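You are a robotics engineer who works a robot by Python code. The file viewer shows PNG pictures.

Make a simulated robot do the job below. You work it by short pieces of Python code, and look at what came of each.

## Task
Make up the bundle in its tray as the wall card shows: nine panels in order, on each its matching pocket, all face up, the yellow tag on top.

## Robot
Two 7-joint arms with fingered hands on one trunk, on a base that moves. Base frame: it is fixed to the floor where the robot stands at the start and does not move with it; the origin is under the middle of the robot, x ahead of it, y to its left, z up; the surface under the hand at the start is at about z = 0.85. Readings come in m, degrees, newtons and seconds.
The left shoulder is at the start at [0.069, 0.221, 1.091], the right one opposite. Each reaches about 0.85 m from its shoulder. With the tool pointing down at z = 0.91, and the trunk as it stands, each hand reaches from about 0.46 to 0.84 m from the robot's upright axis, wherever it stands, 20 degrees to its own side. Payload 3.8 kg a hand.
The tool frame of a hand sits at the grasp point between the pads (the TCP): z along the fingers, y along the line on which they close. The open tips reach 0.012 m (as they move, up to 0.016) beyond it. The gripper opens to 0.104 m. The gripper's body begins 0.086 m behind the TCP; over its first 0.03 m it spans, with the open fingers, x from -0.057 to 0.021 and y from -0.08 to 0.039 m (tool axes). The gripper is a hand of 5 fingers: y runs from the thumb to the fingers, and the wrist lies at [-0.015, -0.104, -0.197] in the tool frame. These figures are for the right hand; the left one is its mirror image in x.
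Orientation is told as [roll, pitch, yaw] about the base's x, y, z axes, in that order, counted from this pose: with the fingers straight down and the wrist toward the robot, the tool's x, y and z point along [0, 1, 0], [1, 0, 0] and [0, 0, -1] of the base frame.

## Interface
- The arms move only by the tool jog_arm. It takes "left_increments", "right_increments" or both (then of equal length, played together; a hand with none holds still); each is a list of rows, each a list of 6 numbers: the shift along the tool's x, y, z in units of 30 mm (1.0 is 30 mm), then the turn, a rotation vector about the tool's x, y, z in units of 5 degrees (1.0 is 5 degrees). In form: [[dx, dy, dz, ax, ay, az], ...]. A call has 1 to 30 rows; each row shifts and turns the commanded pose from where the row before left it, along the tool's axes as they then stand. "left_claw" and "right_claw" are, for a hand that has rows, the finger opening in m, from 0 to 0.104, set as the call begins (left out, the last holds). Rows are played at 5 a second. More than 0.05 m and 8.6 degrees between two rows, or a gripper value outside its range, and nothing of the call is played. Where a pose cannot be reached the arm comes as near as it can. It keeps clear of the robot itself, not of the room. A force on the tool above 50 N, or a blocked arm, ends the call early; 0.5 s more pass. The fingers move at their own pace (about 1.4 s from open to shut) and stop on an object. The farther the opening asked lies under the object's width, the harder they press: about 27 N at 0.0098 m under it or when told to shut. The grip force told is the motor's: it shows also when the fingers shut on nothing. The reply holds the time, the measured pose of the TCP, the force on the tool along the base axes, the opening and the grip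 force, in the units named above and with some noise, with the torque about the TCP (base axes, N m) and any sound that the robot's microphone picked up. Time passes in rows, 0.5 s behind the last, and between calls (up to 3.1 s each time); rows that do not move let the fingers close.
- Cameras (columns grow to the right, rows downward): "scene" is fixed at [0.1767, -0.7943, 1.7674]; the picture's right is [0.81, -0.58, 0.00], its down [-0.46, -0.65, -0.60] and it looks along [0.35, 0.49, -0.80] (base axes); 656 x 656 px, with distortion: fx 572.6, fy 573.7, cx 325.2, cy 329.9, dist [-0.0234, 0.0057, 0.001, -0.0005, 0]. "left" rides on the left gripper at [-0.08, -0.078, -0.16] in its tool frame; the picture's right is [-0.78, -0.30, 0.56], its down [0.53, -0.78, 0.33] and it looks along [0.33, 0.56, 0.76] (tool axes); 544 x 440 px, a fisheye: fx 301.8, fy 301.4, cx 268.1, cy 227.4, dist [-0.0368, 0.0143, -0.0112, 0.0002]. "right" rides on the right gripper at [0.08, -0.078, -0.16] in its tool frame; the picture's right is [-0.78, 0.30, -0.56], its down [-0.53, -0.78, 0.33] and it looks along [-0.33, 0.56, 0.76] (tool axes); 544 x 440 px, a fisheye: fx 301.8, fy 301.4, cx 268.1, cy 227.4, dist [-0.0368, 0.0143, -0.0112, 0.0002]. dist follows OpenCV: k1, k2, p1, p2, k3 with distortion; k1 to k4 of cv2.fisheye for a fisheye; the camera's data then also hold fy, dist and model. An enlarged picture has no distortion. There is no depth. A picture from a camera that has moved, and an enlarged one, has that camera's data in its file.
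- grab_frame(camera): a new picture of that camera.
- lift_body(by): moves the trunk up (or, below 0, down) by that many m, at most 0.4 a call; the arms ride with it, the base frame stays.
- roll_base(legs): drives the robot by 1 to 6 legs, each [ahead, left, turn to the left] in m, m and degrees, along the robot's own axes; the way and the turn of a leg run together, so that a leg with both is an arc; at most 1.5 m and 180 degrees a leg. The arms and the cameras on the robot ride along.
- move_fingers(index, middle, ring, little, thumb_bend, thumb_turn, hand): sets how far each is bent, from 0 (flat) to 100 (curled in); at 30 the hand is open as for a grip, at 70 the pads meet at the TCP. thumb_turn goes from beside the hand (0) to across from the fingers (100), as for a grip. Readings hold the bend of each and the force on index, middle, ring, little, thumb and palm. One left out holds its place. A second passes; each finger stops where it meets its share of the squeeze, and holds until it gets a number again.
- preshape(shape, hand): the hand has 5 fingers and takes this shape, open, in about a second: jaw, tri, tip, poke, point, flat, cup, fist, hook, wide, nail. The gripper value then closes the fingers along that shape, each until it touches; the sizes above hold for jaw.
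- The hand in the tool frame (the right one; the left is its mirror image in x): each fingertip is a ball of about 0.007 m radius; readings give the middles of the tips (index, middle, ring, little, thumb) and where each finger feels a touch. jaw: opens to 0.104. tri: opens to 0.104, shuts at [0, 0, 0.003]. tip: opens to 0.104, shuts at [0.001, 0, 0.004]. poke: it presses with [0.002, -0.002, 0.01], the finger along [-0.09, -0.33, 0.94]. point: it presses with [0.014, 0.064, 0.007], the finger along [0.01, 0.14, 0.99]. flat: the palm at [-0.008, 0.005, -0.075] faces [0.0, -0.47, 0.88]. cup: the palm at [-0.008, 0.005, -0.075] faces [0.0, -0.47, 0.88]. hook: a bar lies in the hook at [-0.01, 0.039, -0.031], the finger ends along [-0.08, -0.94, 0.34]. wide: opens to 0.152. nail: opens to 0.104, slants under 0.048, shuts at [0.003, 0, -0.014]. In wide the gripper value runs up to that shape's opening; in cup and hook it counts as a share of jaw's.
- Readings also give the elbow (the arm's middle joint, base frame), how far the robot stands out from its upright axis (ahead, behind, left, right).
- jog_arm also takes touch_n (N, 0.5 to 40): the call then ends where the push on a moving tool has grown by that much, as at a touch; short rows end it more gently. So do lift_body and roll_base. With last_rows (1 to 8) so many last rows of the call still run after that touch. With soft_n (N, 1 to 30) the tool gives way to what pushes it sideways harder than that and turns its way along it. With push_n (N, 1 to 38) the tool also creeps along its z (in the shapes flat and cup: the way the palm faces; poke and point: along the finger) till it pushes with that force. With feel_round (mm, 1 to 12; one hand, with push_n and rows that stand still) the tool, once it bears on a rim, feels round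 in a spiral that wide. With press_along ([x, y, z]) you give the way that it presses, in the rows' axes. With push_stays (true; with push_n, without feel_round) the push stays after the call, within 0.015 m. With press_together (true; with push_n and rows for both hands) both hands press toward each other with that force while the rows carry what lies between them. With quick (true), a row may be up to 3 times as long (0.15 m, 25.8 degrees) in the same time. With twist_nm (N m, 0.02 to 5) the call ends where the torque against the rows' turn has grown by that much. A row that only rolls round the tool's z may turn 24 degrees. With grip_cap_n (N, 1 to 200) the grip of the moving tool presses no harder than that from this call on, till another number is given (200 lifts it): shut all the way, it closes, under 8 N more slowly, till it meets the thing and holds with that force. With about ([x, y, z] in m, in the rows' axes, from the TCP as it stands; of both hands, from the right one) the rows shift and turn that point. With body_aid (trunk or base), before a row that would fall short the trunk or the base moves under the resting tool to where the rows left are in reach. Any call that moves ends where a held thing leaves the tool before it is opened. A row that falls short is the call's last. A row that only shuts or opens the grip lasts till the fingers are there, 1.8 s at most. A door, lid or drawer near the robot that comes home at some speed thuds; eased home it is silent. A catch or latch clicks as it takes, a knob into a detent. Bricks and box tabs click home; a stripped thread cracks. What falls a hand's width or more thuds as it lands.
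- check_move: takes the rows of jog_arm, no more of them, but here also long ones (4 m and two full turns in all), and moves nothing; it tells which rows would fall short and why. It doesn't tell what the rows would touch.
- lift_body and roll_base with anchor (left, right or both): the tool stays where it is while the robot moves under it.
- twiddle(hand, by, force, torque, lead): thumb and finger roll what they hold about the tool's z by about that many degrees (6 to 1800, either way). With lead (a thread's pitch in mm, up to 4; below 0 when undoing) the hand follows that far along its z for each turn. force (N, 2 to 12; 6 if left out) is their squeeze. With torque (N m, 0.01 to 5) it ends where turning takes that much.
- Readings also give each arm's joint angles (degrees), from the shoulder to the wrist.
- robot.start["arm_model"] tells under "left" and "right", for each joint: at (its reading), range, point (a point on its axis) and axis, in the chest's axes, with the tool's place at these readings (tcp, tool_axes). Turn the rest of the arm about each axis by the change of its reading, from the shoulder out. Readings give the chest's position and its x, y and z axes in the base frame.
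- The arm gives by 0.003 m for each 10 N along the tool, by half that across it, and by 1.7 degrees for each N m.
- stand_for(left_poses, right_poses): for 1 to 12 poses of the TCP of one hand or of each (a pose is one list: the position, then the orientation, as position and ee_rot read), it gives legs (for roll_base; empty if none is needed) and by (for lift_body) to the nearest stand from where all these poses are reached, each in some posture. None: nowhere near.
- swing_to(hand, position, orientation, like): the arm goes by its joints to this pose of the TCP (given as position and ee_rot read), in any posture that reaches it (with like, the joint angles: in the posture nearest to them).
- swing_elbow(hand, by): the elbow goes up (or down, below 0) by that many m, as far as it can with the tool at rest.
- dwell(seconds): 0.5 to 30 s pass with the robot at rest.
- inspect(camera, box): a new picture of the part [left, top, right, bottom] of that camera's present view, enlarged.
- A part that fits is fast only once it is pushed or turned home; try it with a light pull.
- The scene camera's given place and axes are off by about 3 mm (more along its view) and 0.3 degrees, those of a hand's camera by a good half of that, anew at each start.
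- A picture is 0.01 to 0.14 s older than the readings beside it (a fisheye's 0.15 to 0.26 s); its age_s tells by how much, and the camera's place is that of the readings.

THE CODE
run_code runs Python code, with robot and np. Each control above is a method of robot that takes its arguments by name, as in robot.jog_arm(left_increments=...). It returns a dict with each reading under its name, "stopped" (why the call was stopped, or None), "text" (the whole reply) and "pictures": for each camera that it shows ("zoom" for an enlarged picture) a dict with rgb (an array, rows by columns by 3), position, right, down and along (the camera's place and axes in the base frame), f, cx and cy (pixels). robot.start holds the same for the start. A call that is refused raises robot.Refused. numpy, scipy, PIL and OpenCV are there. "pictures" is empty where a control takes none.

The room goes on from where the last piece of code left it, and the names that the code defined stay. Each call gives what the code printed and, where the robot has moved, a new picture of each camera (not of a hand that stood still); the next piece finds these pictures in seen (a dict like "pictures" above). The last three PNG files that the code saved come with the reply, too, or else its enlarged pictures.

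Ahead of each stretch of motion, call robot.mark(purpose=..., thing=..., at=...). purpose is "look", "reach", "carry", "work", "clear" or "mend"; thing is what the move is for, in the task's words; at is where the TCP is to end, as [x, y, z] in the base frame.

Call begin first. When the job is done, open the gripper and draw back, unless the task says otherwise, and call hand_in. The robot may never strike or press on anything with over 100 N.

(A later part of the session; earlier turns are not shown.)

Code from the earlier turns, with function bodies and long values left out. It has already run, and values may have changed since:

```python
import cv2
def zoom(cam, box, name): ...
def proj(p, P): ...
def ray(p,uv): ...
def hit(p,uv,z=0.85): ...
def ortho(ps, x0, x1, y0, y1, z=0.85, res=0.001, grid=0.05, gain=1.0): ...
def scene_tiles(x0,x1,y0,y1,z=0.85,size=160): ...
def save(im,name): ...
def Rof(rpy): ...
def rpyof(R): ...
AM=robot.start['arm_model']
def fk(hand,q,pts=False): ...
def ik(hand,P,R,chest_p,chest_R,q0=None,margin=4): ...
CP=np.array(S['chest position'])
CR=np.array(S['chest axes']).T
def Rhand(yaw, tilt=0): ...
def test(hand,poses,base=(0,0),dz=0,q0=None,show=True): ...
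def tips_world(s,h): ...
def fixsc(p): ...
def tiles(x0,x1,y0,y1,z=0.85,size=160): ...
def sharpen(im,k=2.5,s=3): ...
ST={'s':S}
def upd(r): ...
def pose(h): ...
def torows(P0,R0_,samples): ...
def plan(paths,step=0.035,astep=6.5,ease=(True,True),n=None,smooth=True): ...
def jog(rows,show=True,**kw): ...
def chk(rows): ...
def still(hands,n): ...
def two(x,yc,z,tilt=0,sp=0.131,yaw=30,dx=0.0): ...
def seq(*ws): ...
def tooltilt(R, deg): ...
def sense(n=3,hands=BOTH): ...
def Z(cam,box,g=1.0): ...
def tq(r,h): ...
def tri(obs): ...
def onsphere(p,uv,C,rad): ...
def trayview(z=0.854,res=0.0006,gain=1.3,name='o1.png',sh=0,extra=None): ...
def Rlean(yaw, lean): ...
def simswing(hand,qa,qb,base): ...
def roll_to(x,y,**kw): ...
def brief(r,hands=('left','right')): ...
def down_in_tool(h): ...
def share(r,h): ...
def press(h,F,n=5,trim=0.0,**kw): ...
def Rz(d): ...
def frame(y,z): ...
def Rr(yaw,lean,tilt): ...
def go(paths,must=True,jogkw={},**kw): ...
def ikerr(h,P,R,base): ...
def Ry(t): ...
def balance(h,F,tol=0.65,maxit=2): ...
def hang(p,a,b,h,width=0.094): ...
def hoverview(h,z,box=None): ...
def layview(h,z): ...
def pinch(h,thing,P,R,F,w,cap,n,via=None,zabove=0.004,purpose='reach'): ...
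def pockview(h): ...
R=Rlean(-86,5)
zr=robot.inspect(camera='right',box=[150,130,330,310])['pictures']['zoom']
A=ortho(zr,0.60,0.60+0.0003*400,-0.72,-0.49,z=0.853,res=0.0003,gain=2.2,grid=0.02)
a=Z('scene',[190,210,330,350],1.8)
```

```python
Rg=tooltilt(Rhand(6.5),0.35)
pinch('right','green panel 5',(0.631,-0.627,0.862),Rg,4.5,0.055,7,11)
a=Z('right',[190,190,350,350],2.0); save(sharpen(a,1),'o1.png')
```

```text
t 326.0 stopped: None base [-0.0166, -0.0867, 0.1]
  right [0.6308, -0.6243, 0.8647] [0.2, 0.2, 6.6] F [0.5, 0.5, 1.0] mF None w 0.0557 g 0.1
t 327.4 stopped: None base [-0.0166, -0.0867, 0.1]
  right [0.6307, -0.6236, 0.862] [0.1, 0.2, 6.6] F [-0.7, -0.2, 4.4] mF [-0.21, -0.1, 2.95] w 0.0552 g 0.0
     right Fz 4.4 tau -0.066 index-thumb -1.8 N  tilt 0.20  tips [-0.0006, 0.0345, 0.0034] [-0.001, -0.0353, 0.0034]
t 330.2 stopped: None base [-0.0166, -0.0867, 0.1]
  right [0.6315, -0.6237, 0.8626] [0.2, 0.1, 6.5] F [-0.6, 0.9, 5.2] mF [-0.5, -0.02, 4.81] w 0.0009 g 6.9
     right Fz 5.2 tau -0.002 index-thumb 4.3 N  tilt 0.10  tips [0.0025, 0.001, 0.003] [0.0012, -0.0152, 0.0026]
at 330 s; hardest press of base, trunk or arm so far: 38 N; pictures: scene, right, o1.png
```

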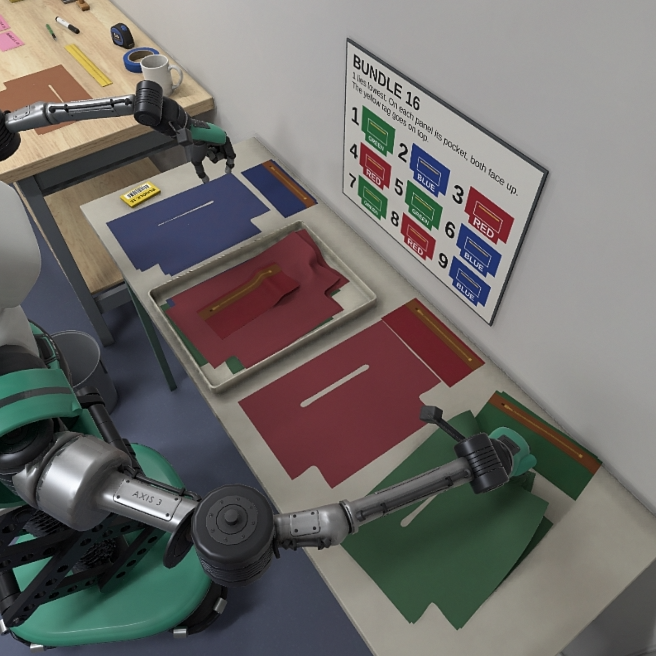

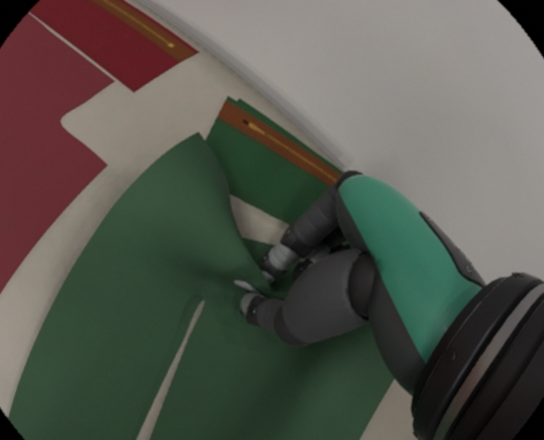

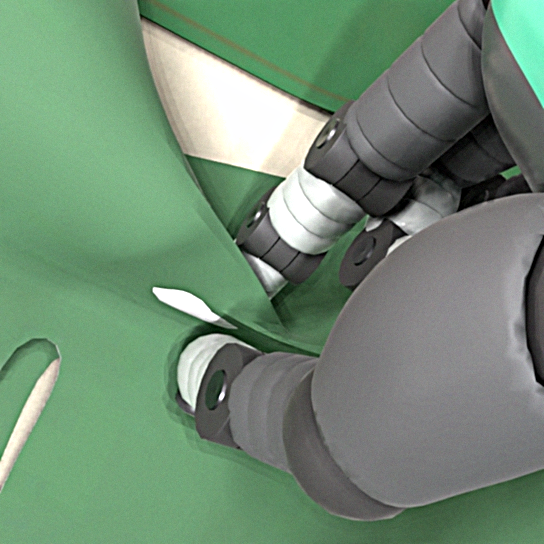

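```python
robot.mark(purpose='carry',thing='green panel 5',at=[0.624,-0.08,0.90])
P,R=pose('right')
go({'right':[(P+[-0.01,0,0.065],Rhand(6.5)),(P+[-0.045,0.0,0.14],Rhand(6.5))]},step=0.026)
a=Z('scene',[330,360,630,656],1.6); b=Z('right',[100,120,400,420],2.0); save(np.hstack([cv2.resize(a,(600,600)),cv2.resize(b,(600,600))]),'o1.png')
```

```text
t 332.5 stopped: None base [-0.0166, -0.0867, 0.1]
  right [0.5855, -0.6254, 1.0003] [-0.1, 0.5, 6.4] F [-0.2, -0.5, 0.4] mF None w 0.0006 g 7.5
at 333 s; hardest press of base, trunk or arm so far: 38 N; pictures: scene, right, o1.png
```

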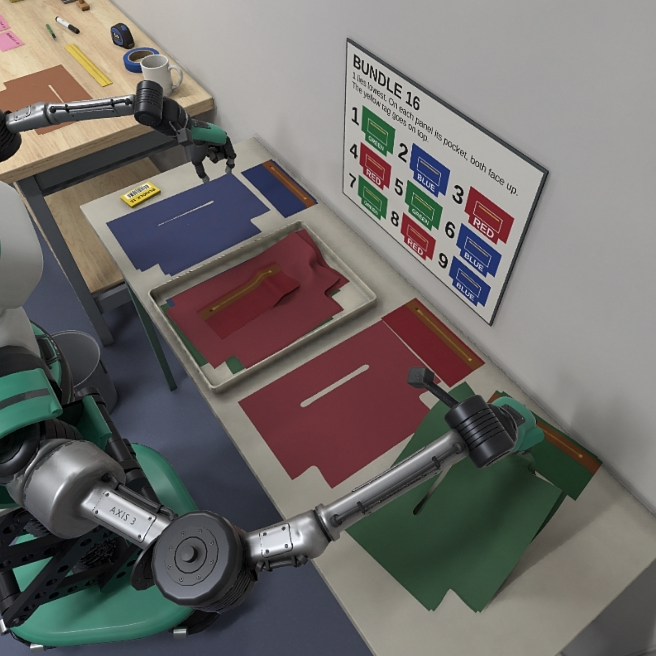

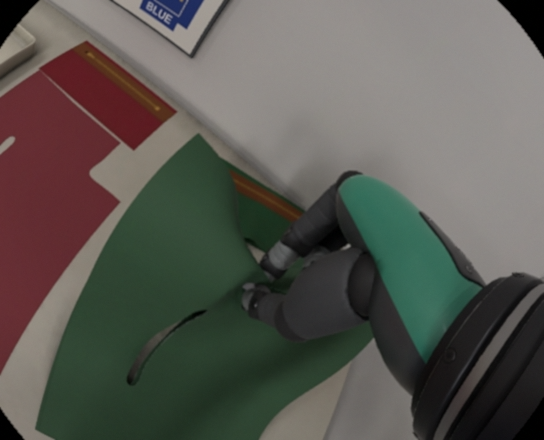

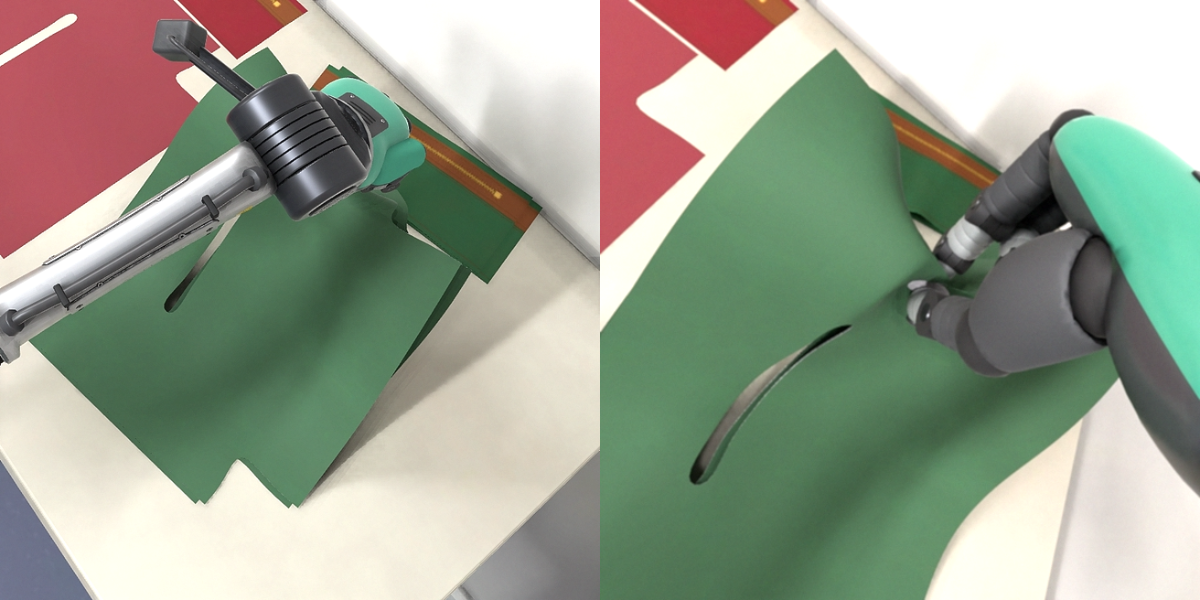

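```python
a=Z('scene',[480,420,600,540],2.0); b=Z('right',[190,190,330,330],2.4); c=Z('scene',[400,360,520,480],2.0)
save(sharpen(a,1),'o1.png'); save(sharpen(b,1),'o2.png')
full=robot.grab_frame(camera='left')['pictures']['left']; print(proj(full,pose('right')[0]))
save(sharpen(Z('scene',[400,500,560,656],2.0),1),'o3.png')
```

```text
[3.02068100e+05 1.51505474e+01]
at 334 s; hardest press of base, trunk or arm so far: 38 N; pictures: o1.png, o2.png, o3.png
```

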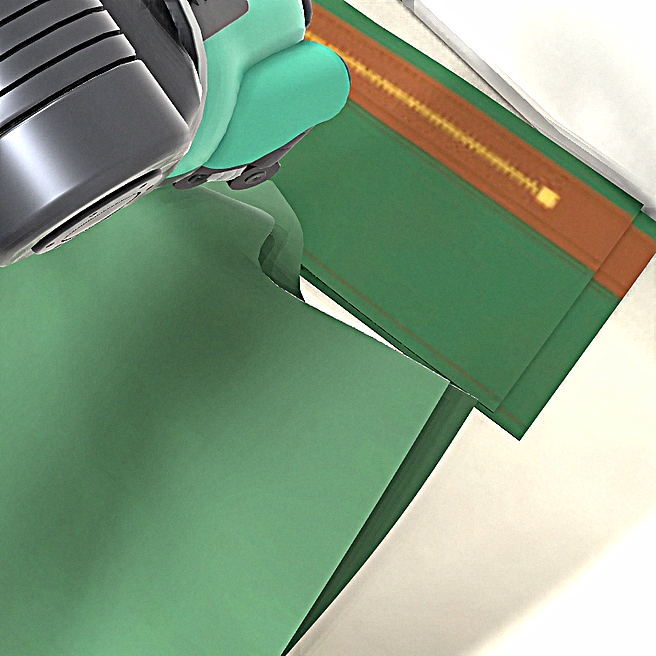

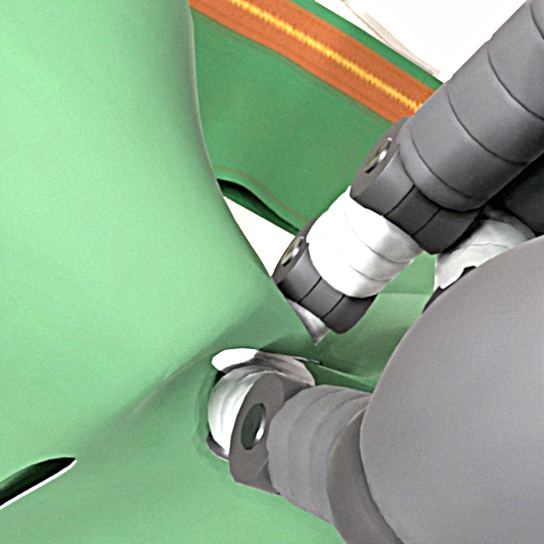

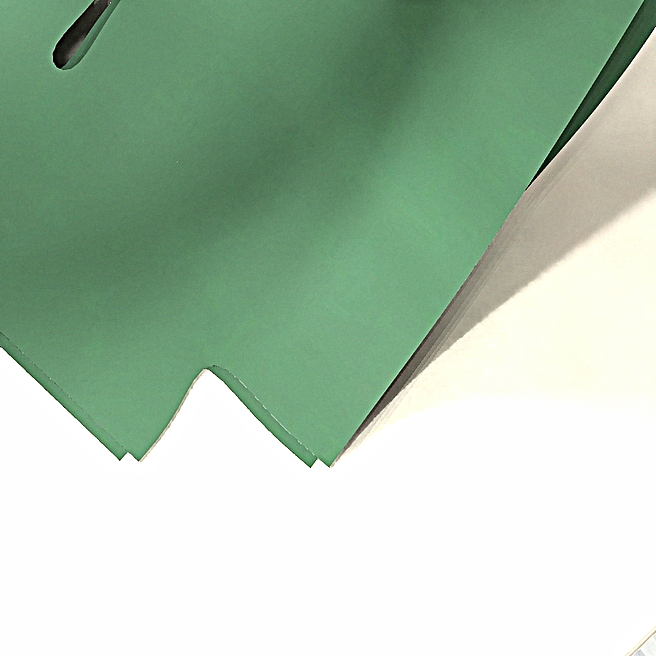

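```python
robot.mark(purpose='mend',thing='two green panels taken at once',at=[0.622,-0.624,0.868])
go({'right':[((0.592,-0.625,0.94),Rhand(6.5)),((0.605,-0.624,0.89),Rhand(6.5)),((0.620,-0.624,0.869),Rhand(6.5))]},step=0.022)
a=Z('scene',[330,360,630,656],1.6); b=Z('right',[170,170,350,350],2.2); save(np.hstack([cv2.resize(a,(600,600)),sharpen(cv2.resize(b,(600,600)),1)]),'o1.png')
```

```text
t 336.1 stopped: None base [-0.0166, -0.0868, 0.1]
  right [0.622, -0.6228, 0.8706] [0.1, 0.1, 6.4] F [-0.3, -0.1, 1.0] mF None w 0.0006 g 6.8
at 336 s; hardest press of base, trunk or arm so far: 38 N; pictures: scene, right, o1.png
```

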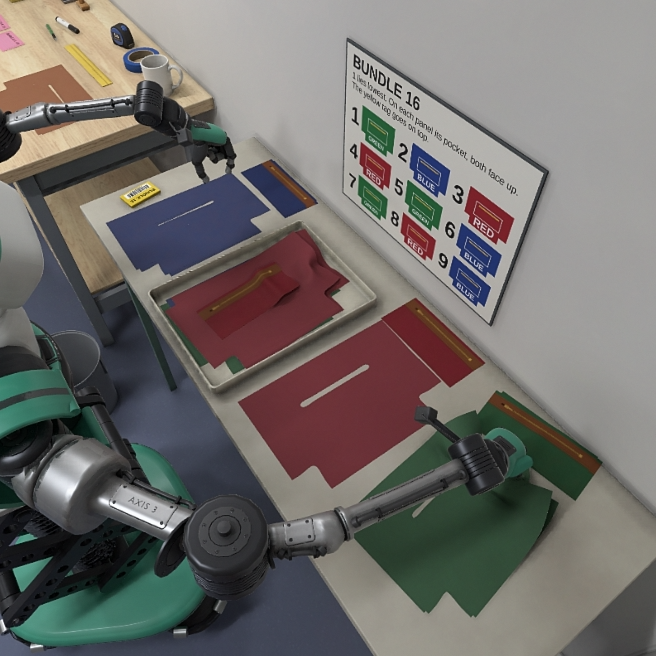

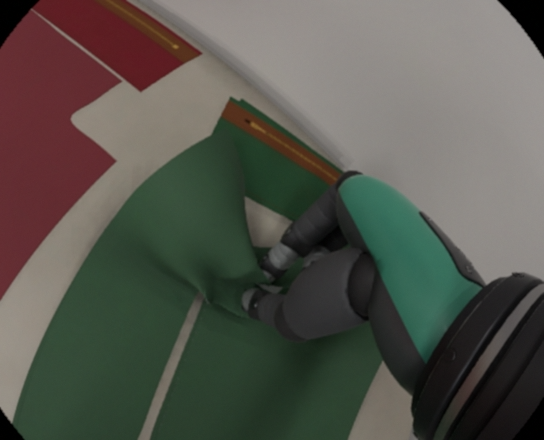

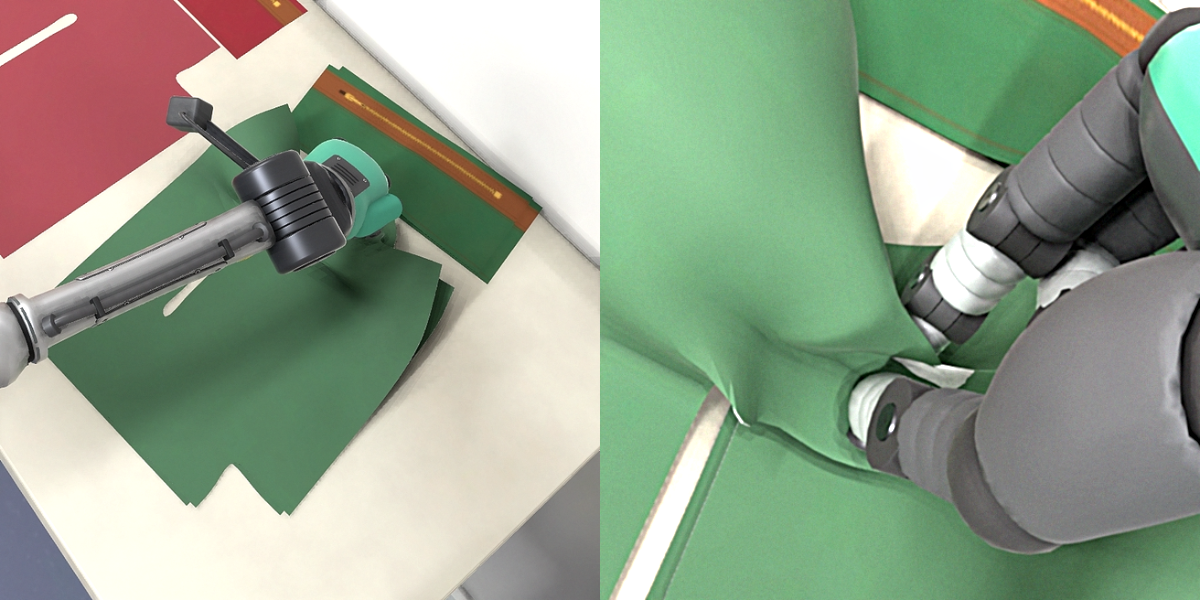

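```python
go({'right':[((0.634,-0.622,0.875),Rhand(6.5)),((0.644,-0.621,0.869),Rhand(6.5))]},step=0.012)
robot.mark(purpose='clear',thing='green panels',at=[0.56,-0.635,0.93])
jog(still(['right'],3),right_claw=0.045)
go({'right':[((0.642,-0.621,0.915),Rhand(6.5)),((0.60,-0.627,0.935),Rhand(6.5)),((0.52,-0.635,0.915),Rhand(6.5))]},step=0.032)
T=tiles(0.31,0.81,-0.82,-0.46,size=140)
save(ortho(T,0.31,0.81,-0.82,-0.46,z=0.853,res=0.0007,gain=1.6,grid=0.05),'o1.png')
b=Z('right',[100,40,380,320],2.2); save(sharpen(b,1),'o2.png')
```

```text
t 337.5 stopped: None base [-0.0166, -0.0867, 0.1]
  right [0.6411, -0.6224, 0.8676] [0.1, 0.2, 6.4] F [-0.6, -0.9, 2.1] mF None w 0.0006 g 7.1
t 339.5 stopped: None base [-0.0166, -0.0867, 0.1]
  right [0.6413, -0.6225, 0.8673] [0.1, 0.1, 6.4] F [0.0, -0.6, 0.6] mF [-0.1, 0.06, 0.73] w 0.0349 g 1.9
t 341.8 stopped: None base [-0.0166, -0.0867, 0.1]
  right [0.5209, -0.6329, 0.9161] [-0.3, -0.2, 6.8] F [0.0, -0.6, 0.1] mF None w 0.0406 g 0.2
at 342 s; hardest press of base, trunk or arm so far: 38 N; pictures: scene, right, o1.png, o2.png
```

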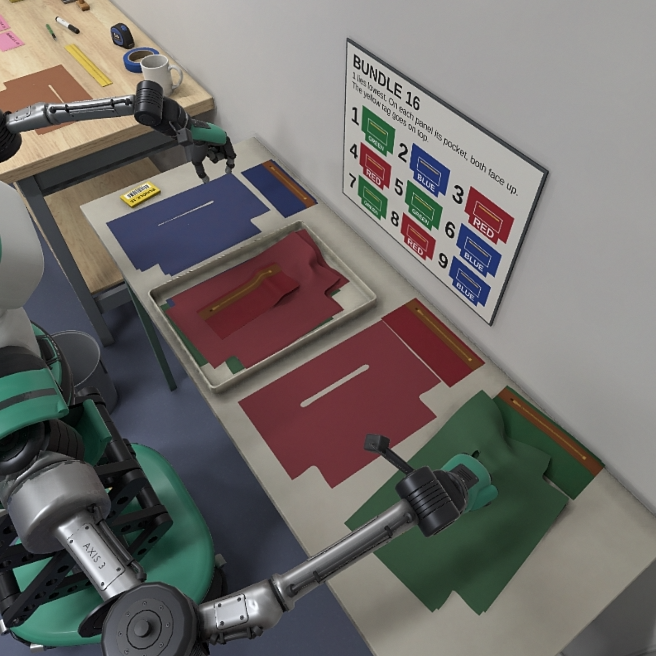

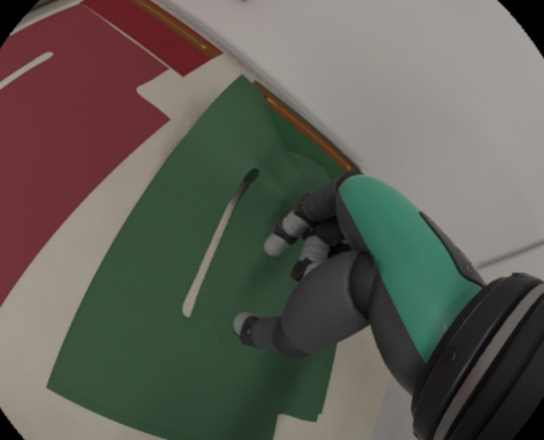

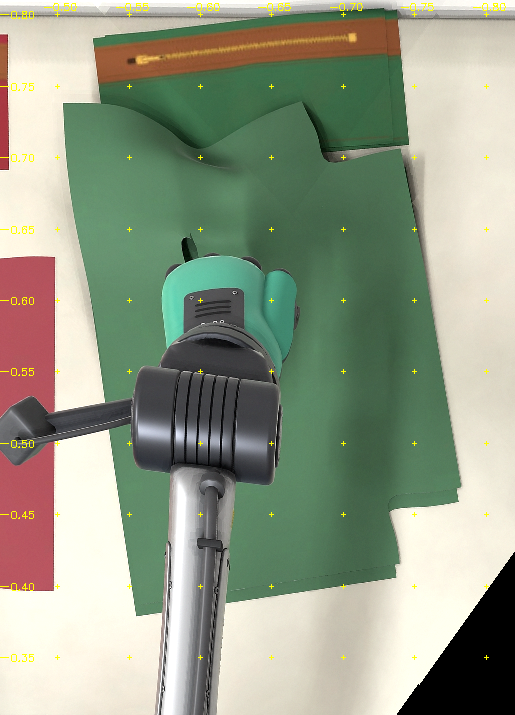

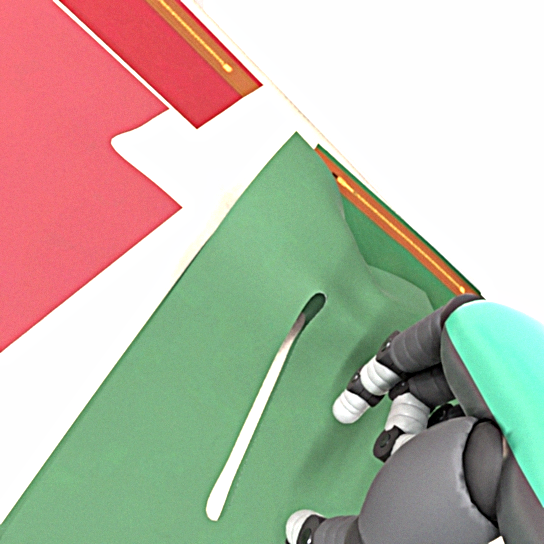

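```python
zs=fixsc(robot.inspect(camera='scene',box=[455,380,585,510])['pictures']['zoom'])
save(sharpen(np.clip(zs['rgb']*2.0,0,255).astype(np.uint8),1),'o1.png')
zr=robot.inspect(camera='right',box=[190,60,350,220])['pictures']['zoom']
save(sharpen(np.clip(zr['rgb']*1.7,0,255).astype(np.uint8),1),'o2.png')
save(sharpen(Z('scene',[500,460,600,560],2.2),1),'o3.png')
```

```text
at 342 s; hardest press of base, trunk or arm so far: 38 N; pictures: o1.png, o2.png, o3.png
```

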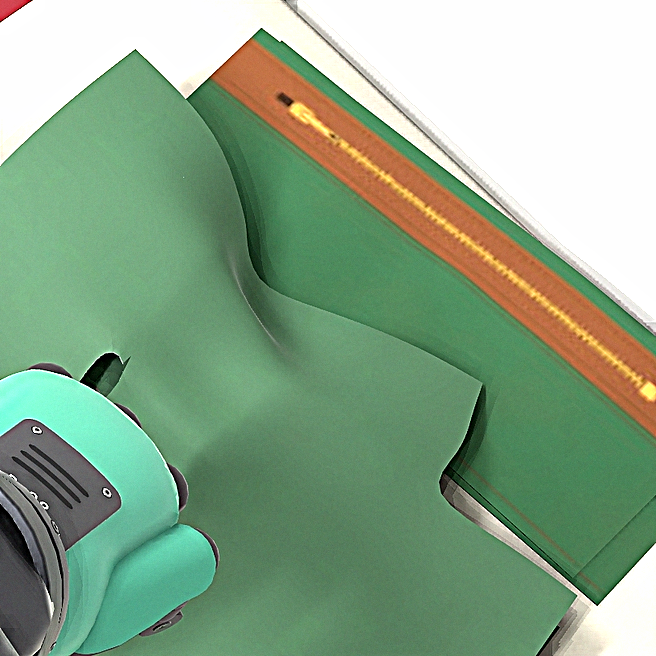

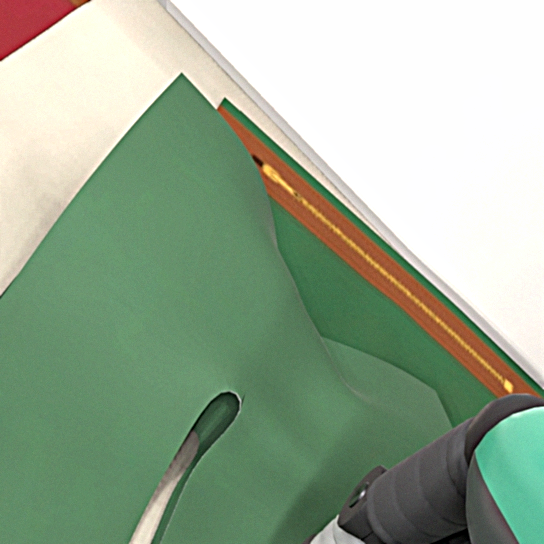

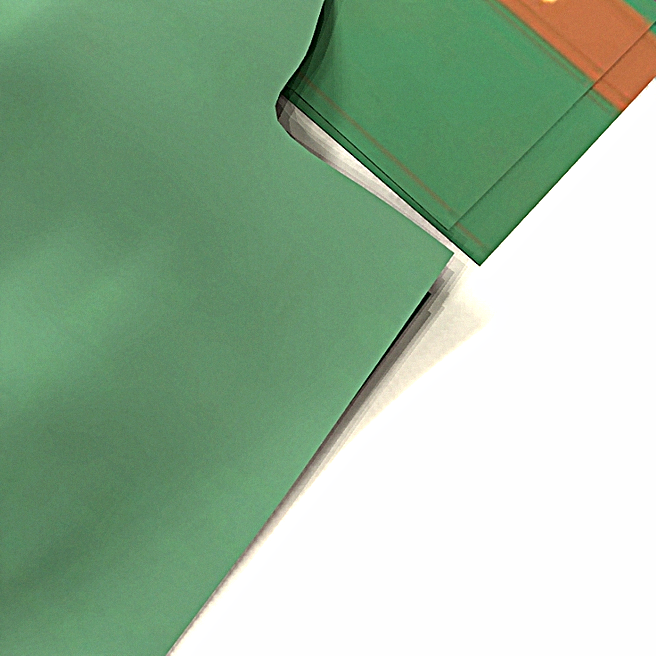

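```python
for nm,a,b in [('farleft',(135,50),(181,73)),('tab',(483,382),(437,390)),('slot end',(118,355),(235,395)),('pocket farleft',(262,28),(223,98))]:
    X,e=tri([(zs,a),(zr,b)]); print(nm,np.round(X,4),round(e,4))
full=robot.grab_frame(camera='left')['pictures']['left']
print(full['position'],full['along'])
zr2=robot.inspect(camera='right',box=[20,60,300,340])['pictures']['zoom']
save(sharpen(np.clip(zr2['rgb']*1.9,0,255).astype(np.uint8),1),'o2.png')
save(sharpen(Z('scene',[420,385,510,475],2.0),1),'o1.png')
```

```text
farleft [ 0.7124 -0.5172  0.8945] 0.0002
tab [ 0.7376 -0.6705  0.8584] 0.0011
slot end [ 0.6308 -0.5957  0.8806] 0.0006
pocket farleft [ 0.7825 -0.5253  0.8547] 0.0003
[0.5026 0.1077 1.1418] [ 0.5518  0.3356 -0.7634]
at 342 s; hardest press of base, trunk or arm so far: 38 N; pictures: o2.png, o1.png
```

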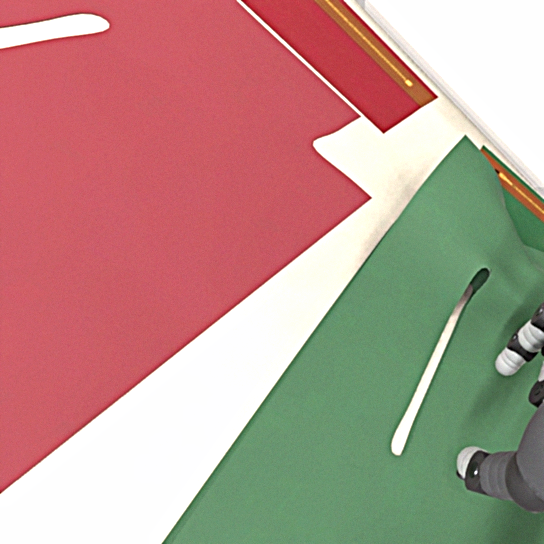

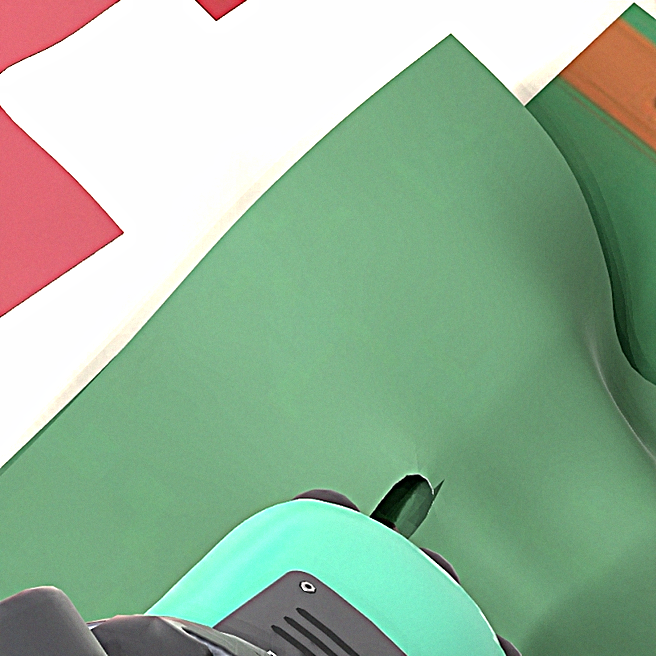

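```python
robot.mark(purpose='look',thing='gap between the two green panels',at=[0.66,0.05,0.95])
Rl=Rhand(-70)
go({'left':[((0.66,0.05,0.95),Rl)]},astep=7.8)
full=robot.grab_frame(camera='left')['pictures']['left']
u,v=proj(full,[0.67,-0.55,0.875]); print(u,v,full['position'])
def boxat(u,v,s,W=544,H=440):
    l=int(np.clip(u-s/2,0,W-s)); t=int(np.clip(v-s/2,0,H-s)); return [l,t,l+s,t+s]
zl=robot.inspect(camera='left',box=boxat(u,v,90))['pictures']['zoom']
save(sharpen(np.clip(zl['rgb']*1.7,0,255).astype(np.uint8),1),'o1.png')
```

```text
t 344.4 stopped: None base [-0.0166, -0.0867, 0.1]
  left [0.6602, 0.0495, 0.9522] [0.1, 0.2, -70.2] F [0.2, -0.8, 1.0] mF None w 0.0392 g 0.0
281.7393689533371 0.5979073226400544 [0.558  0.0947 1.1141]
at 344 s; hardest press of base, trunk or arm so far: 38 N; pictures: scene, left, o1.png
```

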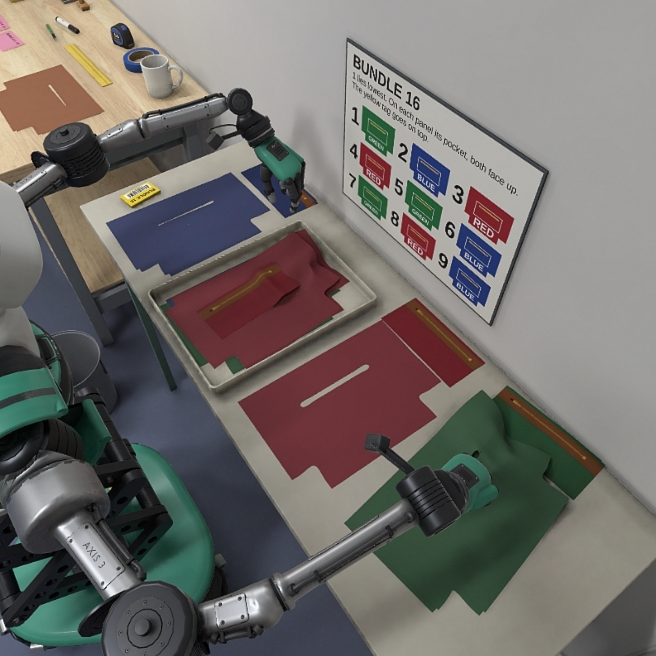

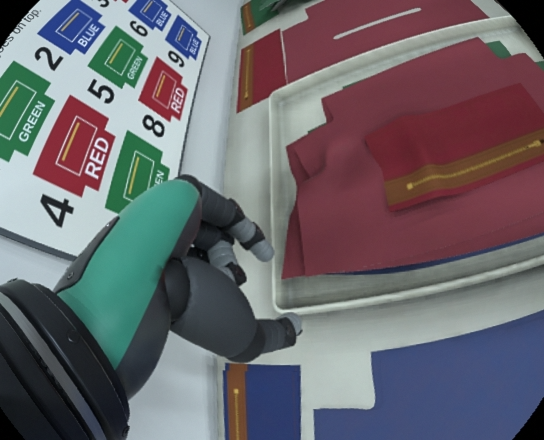

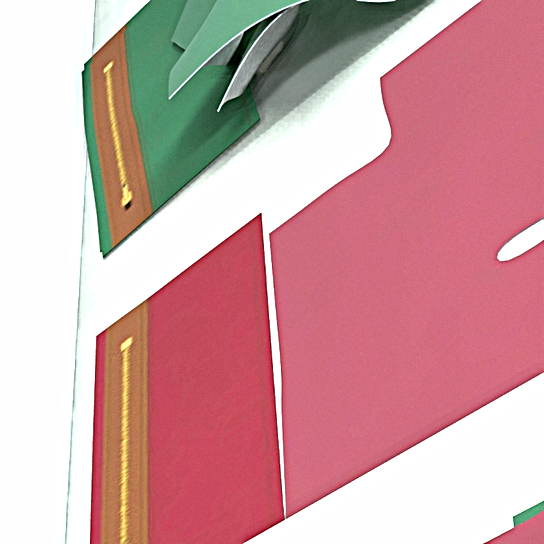

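```python
Rl=tooltilt(Rhand(-70),-14)
print(Rl[:,2])
go({'left':[((0.66,0.05,0.95),Rl)]},astep=7.0)
full=robot.grab_frame(camera='left')['pictures']['left']
u,v=proj(full,[0.665,-0.55,0.885]); print(u,v,full['position'])
zl=robot.inspect(camera='left',box=boxat(u,v,80))['pictures']['zoom']
save(cv2.resize(sharpen(np.clip(zl['rgb']*1.3,0,255).astype(np.uint8),1),None,fx=1.6,fy=1.6),'o1.png')
```

```text
[ 0.08274216 -0.22733222 -0.97029573]
t 345.7 stopped: None base [-0.0166, -0.0867, 0.1]
  left [0.6613, 0.0512, 0.9512] [0.0, -13.9, -70.0] F [0.1, 0.1, 0.1] mF None w 0.0392 g 0.1
319.1342582007319 41.14269088803968 [0.5459 0.1302 1.0873]
at 346 s; hardest press of base, trunk or arm so far: 38 N; pictures: scene, left, o1.png
```

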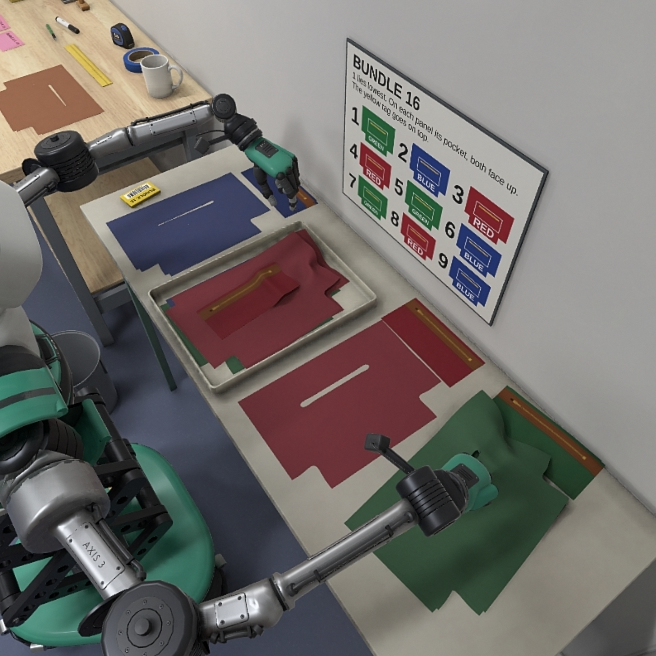

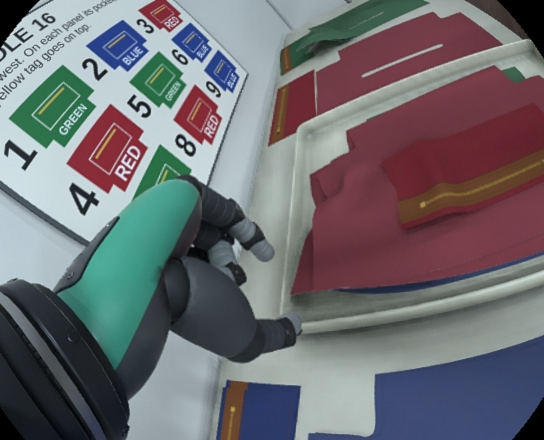

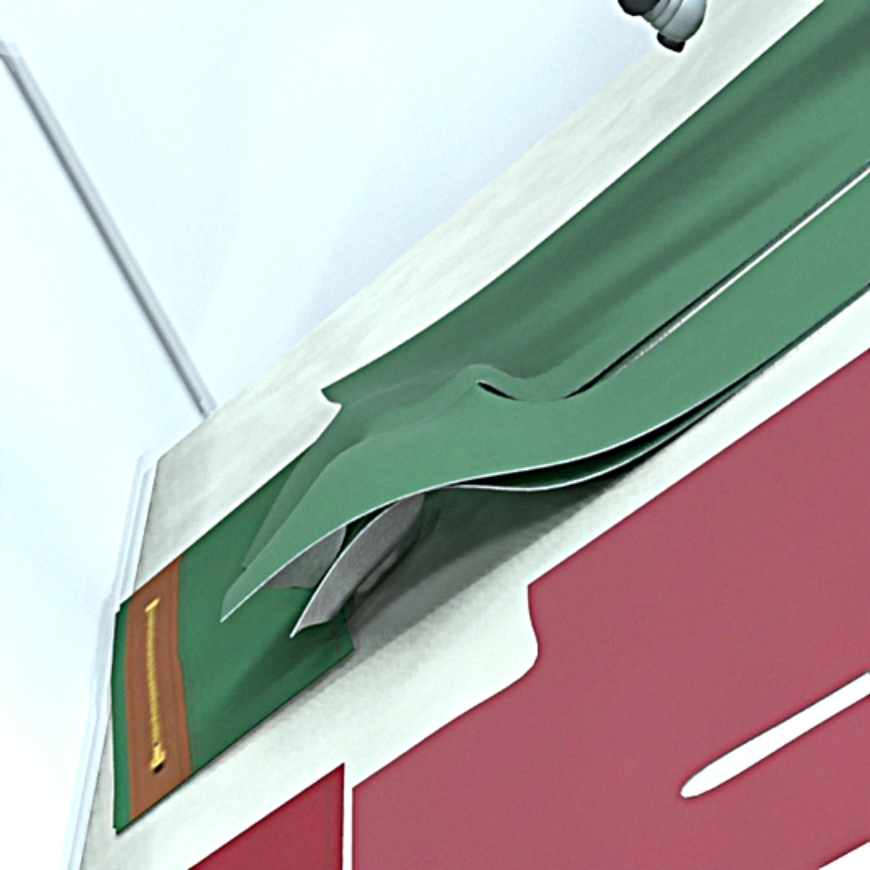

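```python
def hity(p,uv,y):
    D=ray(p,uv); t=(y-p['position'][1])/D[1]; return p['position']+t*D
print('check corner',np.round(proj(zl,[0.7124,-0.5172,0.8945])*1.6))
print('top edge')
for uv,y in [((221,621),-0.517),((280,567),-0.519),((345,525),-0.521),((420,492),-0.523),((500,474),-0.525),((600,448),-0.529),((700,402),-0.534),((780,352),-0.539)]:
    print(np.round(hity(zl,np.array(uv)/1.6,y),3))
print('lower edge')
for uv,y in [((291,636),-0.528),((330,565),-0.528),((375,515),-0.529),((420,492),-0.53),((500,488),-0.531),((560,488),-0.532),((640,455),-0.535)]:
    print(np.round(hity(zl,np.array(uv)/1.6,y),3))
print('top far edge mid'); 
for y in (-0.59,-0.6,-0.61): print(np.round(hity(zl,np.array((310,587))/1.6,y),3))
# far edge of the top by scene + left
for a in [(160,75),(200,115),(230,165),(245,220),(255,270),(275,290),(330,310),(400,338)]:
    print(a,[ (tuple(np.round(hit(zs,a,z)[:2],3)), tuple(np.round(proj(zl,hit(zs,a,z))*1.6))) for z in (0.86,0.875,0.89)])
```

```text
check corner [245. 622.]
top edge
[ 0.718 -0.517  0.899]
[ 0.696 -0.519  0.901]
[ 0.675 -0.521  0.898]
[ 0.653 -0.523  0.892]
[ 0.632 -0.525  0.882]
[ 0.606 -0.529  0.869]
[ 0.579 -0.534  0.862]
[ 0.557 -0.539  0.858]
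lower edge
[ 0.705 -0.528  0.879]
[ 0.685 -0.528  0.889]
[ 0.667 -0.529  0.893]
[ 0.654 -0.53   0.89 ]
[ 0.634 -0.531  0.877]
[ 0.62  -0.532  0.866]
[ 0.598 -0.535  0.859]
top far edge mid
[ 0.707 -0.59   0.869]
[ 0.709 -0.6    0.866]
[ 0.712 -0.61   0.863]
(160, 75) [((np.float64(0.733), np.float64(-0.52)), (np.float64(248.0), np.float64(754.0))), ((np.float64(0.724), np.float64(-0.524)), (np.float64(248.0), np.float64(690.0))), ((np.float64(0.715), np.float64(-0.529)), (np.float64(248.0), np.float64(624.0)))]
(200, 115) [((np.float64(0.733), np.float64(-0.54)), (np.float64(252.0), np.float64(724.0))), ((np.float64(0.724), np.float64(-0.544)), (np.float64(252.0), np.float64(662.0))), ((np.float64(0.715), np.float64(-0.549)), (np.float64(252.0), np.float64(597.0)))]
(230, 165) [((np.float64(0.727), np.float64(-0.561)), (np.float64(271.0), np.float64(684.0))), ((np.float64(0.718), np.float64(-0.565)), (np.float64(271.0), np.float64(623.0))), ((np.float64(0.709), np.float64(-0.569)), (np.float64(271.0), np.float64(558.0)))]
(245, 220) [((np.float64(0.715), np.float64(-0.58)), (np.float64(303.0), np.float64(638.0))), ((np.float64(0.706), np.float64(-0.584)), (np.float64(303.0), np.float64(576.0))), ((np.float64(0.697), np.float64(-0.587)), (np.float64(303.0), np.float64(512.0)))]
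(255, 270) [((np.float64(0.703), np.float64(-0.596)), (np.float64(333.0), np.float64(596.0))), ((np.float64(0.695), np.float64(-0.599)), (np.float64(333.0), np.float64(535.0))), ((np.float64(0.686), np.float64(-0.603)), (np.float64(334.0), np.float64(471.0)))]
(275, 290) [((np.float64(0.703), np.float64(-0.606)), (np.float64(334.0), np.float64(584.0))), ((np.float64(0.695), np.float64(-0.609)), (np.float64(334.0), np.float64(523.0))), ((np.float64(0.686), np.float64(-0.612)), (np.float64(334.0), np.float64(460.0)))]
(330, 310) [((np.float64(0.713), np.float64(-0.622)), (np.float64(311.0), np.float64(583.0))), ((np.float64(0.704), np.float64(-0.625)), (np.float64(311.0), np.float64(523.0))), ((np.float64(0.695), np.float64(-0.628)), (np.float64(311.0), np.float64(461.0)))]
(400, 338) [((np.float64(0.725), np.float64(-0.644)), (np.float64(286.0), np.float64(579.0))), ((np.float64(0.716), np.float64(-0.646)), (np.float64(286.0), np.float64(521.0))), ((np.float64(0.707), np.float64(-0.649)), (np.float64(286.0), np.float64(461.0)))]
at 346 s; hardest press of base, trunk or arm so far: 38 N; pictures: none, as the robot has not moved
```

```python
for tilt in (-15,-22,-30):
    R=Rhand(3,tilt)
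    poses=[[0.702,-0.562,0.89]+list(rpyof(R)),[0.675,-0.562,0.93]+list(rpyof(R))]
    poses=[[float(v) for v in p] for p in poses]
    try:
        r=robot.stand_for(right_poses=poses); print(tilt,r['text'][:300])
    except Exception as e: print(e)
    rows=plan({'right':[((0.62,-0.58,0.95),Rhand(3,tilt/2)),((0.702,-0.562,0.93),R),((0.702,-0.562,0.89),R)]})
    print(chk(rows)[:500])
```

```text
-15 legs: [[0.15, -0.075, 0.0]]
by: 0.0
right hand would fall short: row 6, 7 (row 6: the arm is stretched; short by 0.015 m and 1.0 degrees; no clear posture reaches the last pose from here; it does with the base 0.1 m ahead and 0.0 to the left; it does with the tool turned by [1.0, -30.0, -1.0] degrees about the base axes; with body_aid the robot looks for a place from which the rows are in reach)
right fingertips at the last pose, as now bent (base frame): [[0.729, -0.562, 0.878], [0.711, -0.573, 0.936], [0.712, -0.589, 0.945], [0.
-22 legs: [[0.15, -0.15, 0.0]]
by: 0.0
right hand would fall short: row 6, 7 (row 6: the arm is stretched; short by 0.031 m and 3.0 degrees; no clear posture reaches the last pose from here; it does with the base 0.1 m ahead and 0.0 to the left and the trunk moved by -0.15; with body_aid the robot looks for a place from which the rows are in reach)
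right fingertips at the last pose, as now bent (base frame): [[0.728, -0.562, 0.875], [0.716, -0.573, 0.934], [0.719, -0.589, 0.943], [0.72, -0.6, 0.949], [0.672, -0.565, 0.898]]
-30 legs: [[0.225, -0.075, 0.0]]
by: 0.0
right hand would fall short: row 5, 6, 7, 8 (row 5: the arm is stretched; short by 0.004 m and 1.0 degrees; no clear posture reaches the last pose from here; it does with the base 0.2 m ahead and 0.0 to the left; with body_aid the robot looks for a place from which the rows are in reach)
right fingertips at the last pose, as now bent (base frame): [[0.725, -0.562, 0.872], [0.722, -0.572, 0.932], [0.726, -0.589, 0.94], [0.728, -0.6, 0.946], [0.674, -0.565, 0.902]]
at 346 s; hardest press of base, trunk or arm so far: 38 N; pictures: scene
```

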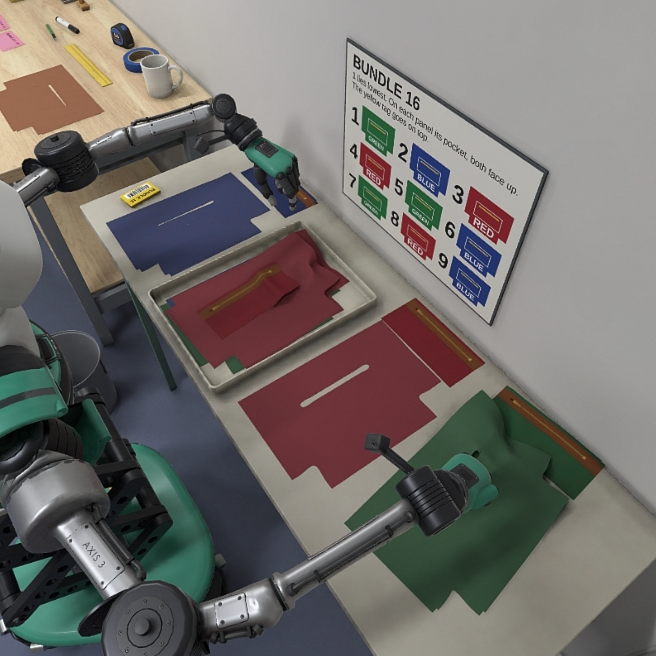

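```python
print(CP,np.round(CR,3),ST['s']['chest position'],np.array(AM['right']['range']).round(0).tolist())
cp=np.array(ST['s']['chest position'])-[-0.0166,-0.0867,0]; cR=np.array(ST['s']['chest axes']).T
def ike2(h,P,R,base,dz=0,q0=None):
    best=1e9
    for q in ([q0] if q0 is not None else [])+[[110,67,-98,60,103,-56,-17],[75,35,-45,80,40,-80,60],[90,20,-60,60,60,-70,-20]]:
        qq,e=ik(h,P,R,cp+[base[0],base[1],dz],cR,q,margin=3)
        if e<best: best=e;bq=qq
        if e<0.5: break
    return best,bq
for base in [(0.05,-0.2),(0.05,-0.28),(0.05,-0.34),(0.08,-0.2),(0.08,-0.28),(0.08,-0.34)]:
    out=[]
    for tilt in (-15,-22,-30):
        e,q=ike2('right',[0.702,-0.562,0.888],Rhand(3,tilt),base); out.append('%d: %.1f %s'%(tilt,e,np.round(q).astype(int).tolist()))
    print(base,*out,sep=' | ')
```

```text
[3.0000e-02 5.0000e-04 1.0991e+00] [[ 0.978  0.     0.206]
 [ 0.     1.    -0.   ]
 [-0.206  0.     0.978]] [0.0144, -0.0883, 1.0954] [[-66.0, 170.0], [-23.0, 147.0], [-147.0, 147.0], [2.0, 144.0], [-164.0, 164.0], [-115.0, 115.0], [-172.0, 172.0]]
(0.05, -0.2) | -15: 0.0 [112, 51, -104, 64, 95, -65, 11] | -22: 0.0 [111, 43, -104, 53, 100, -73, 6] | -30: 0.0 [108, 32, -103, 32, 103, -82, -3]
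(0.05, -0.28) | -15: 0.0 [113, 46, -105, 71, 92, -65, 24] | -22: 0.0 [113, 40, -105, 61, 98, -72, 18] | -30: 0.0 [110, 31, -105, 45, 102, -81, 10]
(0.05, -0.34) | -15: 0.0 [114, 40, -105, 73, 90, -66, 32] | -22: 0.0 [113, 35, -106, 63, 97, -72, 25] | -30: 0.0 [111, 27, -105, 48, 102, -80, 17]
(0.08, -0.2) | -15: 0.0 [114, 57, -104, 75, 92, -66, 16] | -22: 0.0 [113, 51, -105, 66, 97, -72, 11] | -30: 0.0 [112, 43, -105, 52, 102, -81, 6]
(0.08, -0.28) | -15: 0.0 [114, 52, -104, 81, 88, -66, 28] | -22: 0.0 [114, 46, -105, 72, 95, -72, 23] | -30: 0.0 [112, 39, -104, 60, 100, -80, 17]
(0.08, -0.34) | -15: 0.0 [114, 46, -104, 83, 87, -67, 36] | -22: 0.0 [115, 41, -106, 74, 94, -72, 31] | -30: 0.0 [113, 34, -106, 62, 101, -79, 24]
at 346 s; hardest press of base, trunk or arm so far: 38 N; pictures: none, as the robot has not moved
```

```python
robot.mark(purpose='mend',thing='green panel 5',at=[0.70,-0.562,0.89])
roll_to(0.05,-0.29,anchor='both')
Rk=Rhand(3,-30)
rows=plan({'right':[((0.60,-0.60,0.95),Rhand(4,-12)),((0.69,-0.563,0.95),Rk),((0.704,-0.562,0.915),Rk)]})
print(chk(rows)[:400]); print(ST['s']['right_elbow'],ST['s']['left_position'],ST['s']['right_position'])
```

```text
t 350.6 stopped: None base [0.0487, -0.289, 0.1]
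  left [0.659, 0.0525, 0.9511] [-0.1, -14.0, -70.1] F [0.1, 0.3, -0.1] mF None w 0.0392 g 0.1
  right [0.5193, -0.6297, 0.9148] [-0.3, -0.1, 6.7] F [-0.1, 1.2, 0.1] mF None w 0.0406 g 0.1
every row is in reach
right fingertips at the last pose, as now bent (base frame): [[0.728, -0.562, 0.898], [0.725, -0.573, 0.958], [0.729, -0.589, 0.967], [0.731, -0.6, 0.972], [0.677, -0.565, 0.929]]
[0.1253, -0.8026, 1.0819] [0.659, 0.0525, 0.9511] [0.5193, -0.6297, 0.9148]
at 351 s; hardest press of base, trunk or arm so far: 38 N; pictures: scene
```

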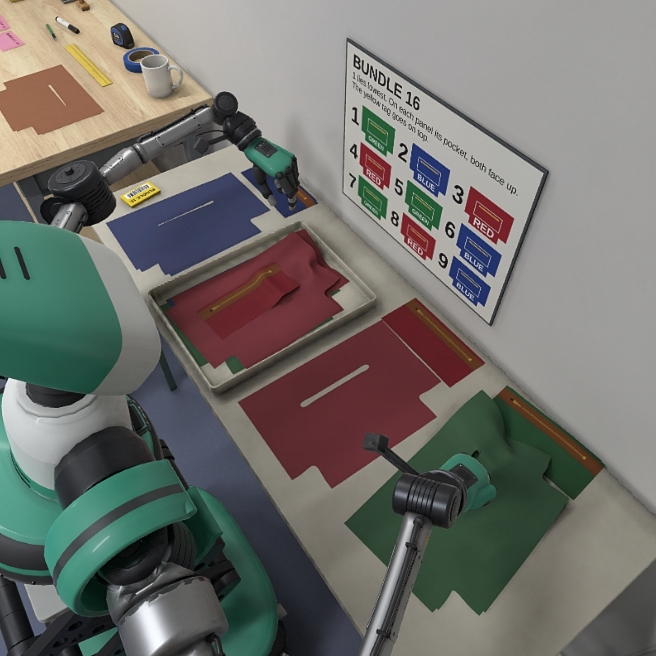

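```python
rows=plan({'right':[((0.60,-0.60,0.95),Rhand(4,-12)),((0.685,-0.563,0.95),Rk),((0.702,-0.560,0.912),Rk)]})
jog(rows)
def side(P,s=80,g=1.3,name='o1.png'):
    full=robot.grab_frame(camera='left')['pictures']['left']
    u,v=proj(full,P)
    z=robot.inspect(camera='left',box=boxat(u,v,s))['pictures']['zoom']
    save(cv2.resize(sharpen(np.clip(z['rgb']*g,0,255).astype(np.uint8),1),None,fx=1.4,fy=1.4),name); return z
zl=side([0.70,-0.55,0.905],90)
save(sharpen(Z('right',[170,150,370,350],2.0),1),'o2.png')
```

```text
t 352.9 stopped: None base [0.0487, -0.289, 0.1]
  right [0.7042, -0.5606, 0.9125] [2.0, 29.8, 3.7] F [-0.9, -0.9, 0.5] mF None w 0.0406 g 0.0
at 353 s; hardest press of base, trunk or arm so far: 38 N; pictures: scene, right, o1.png, o2.png
```

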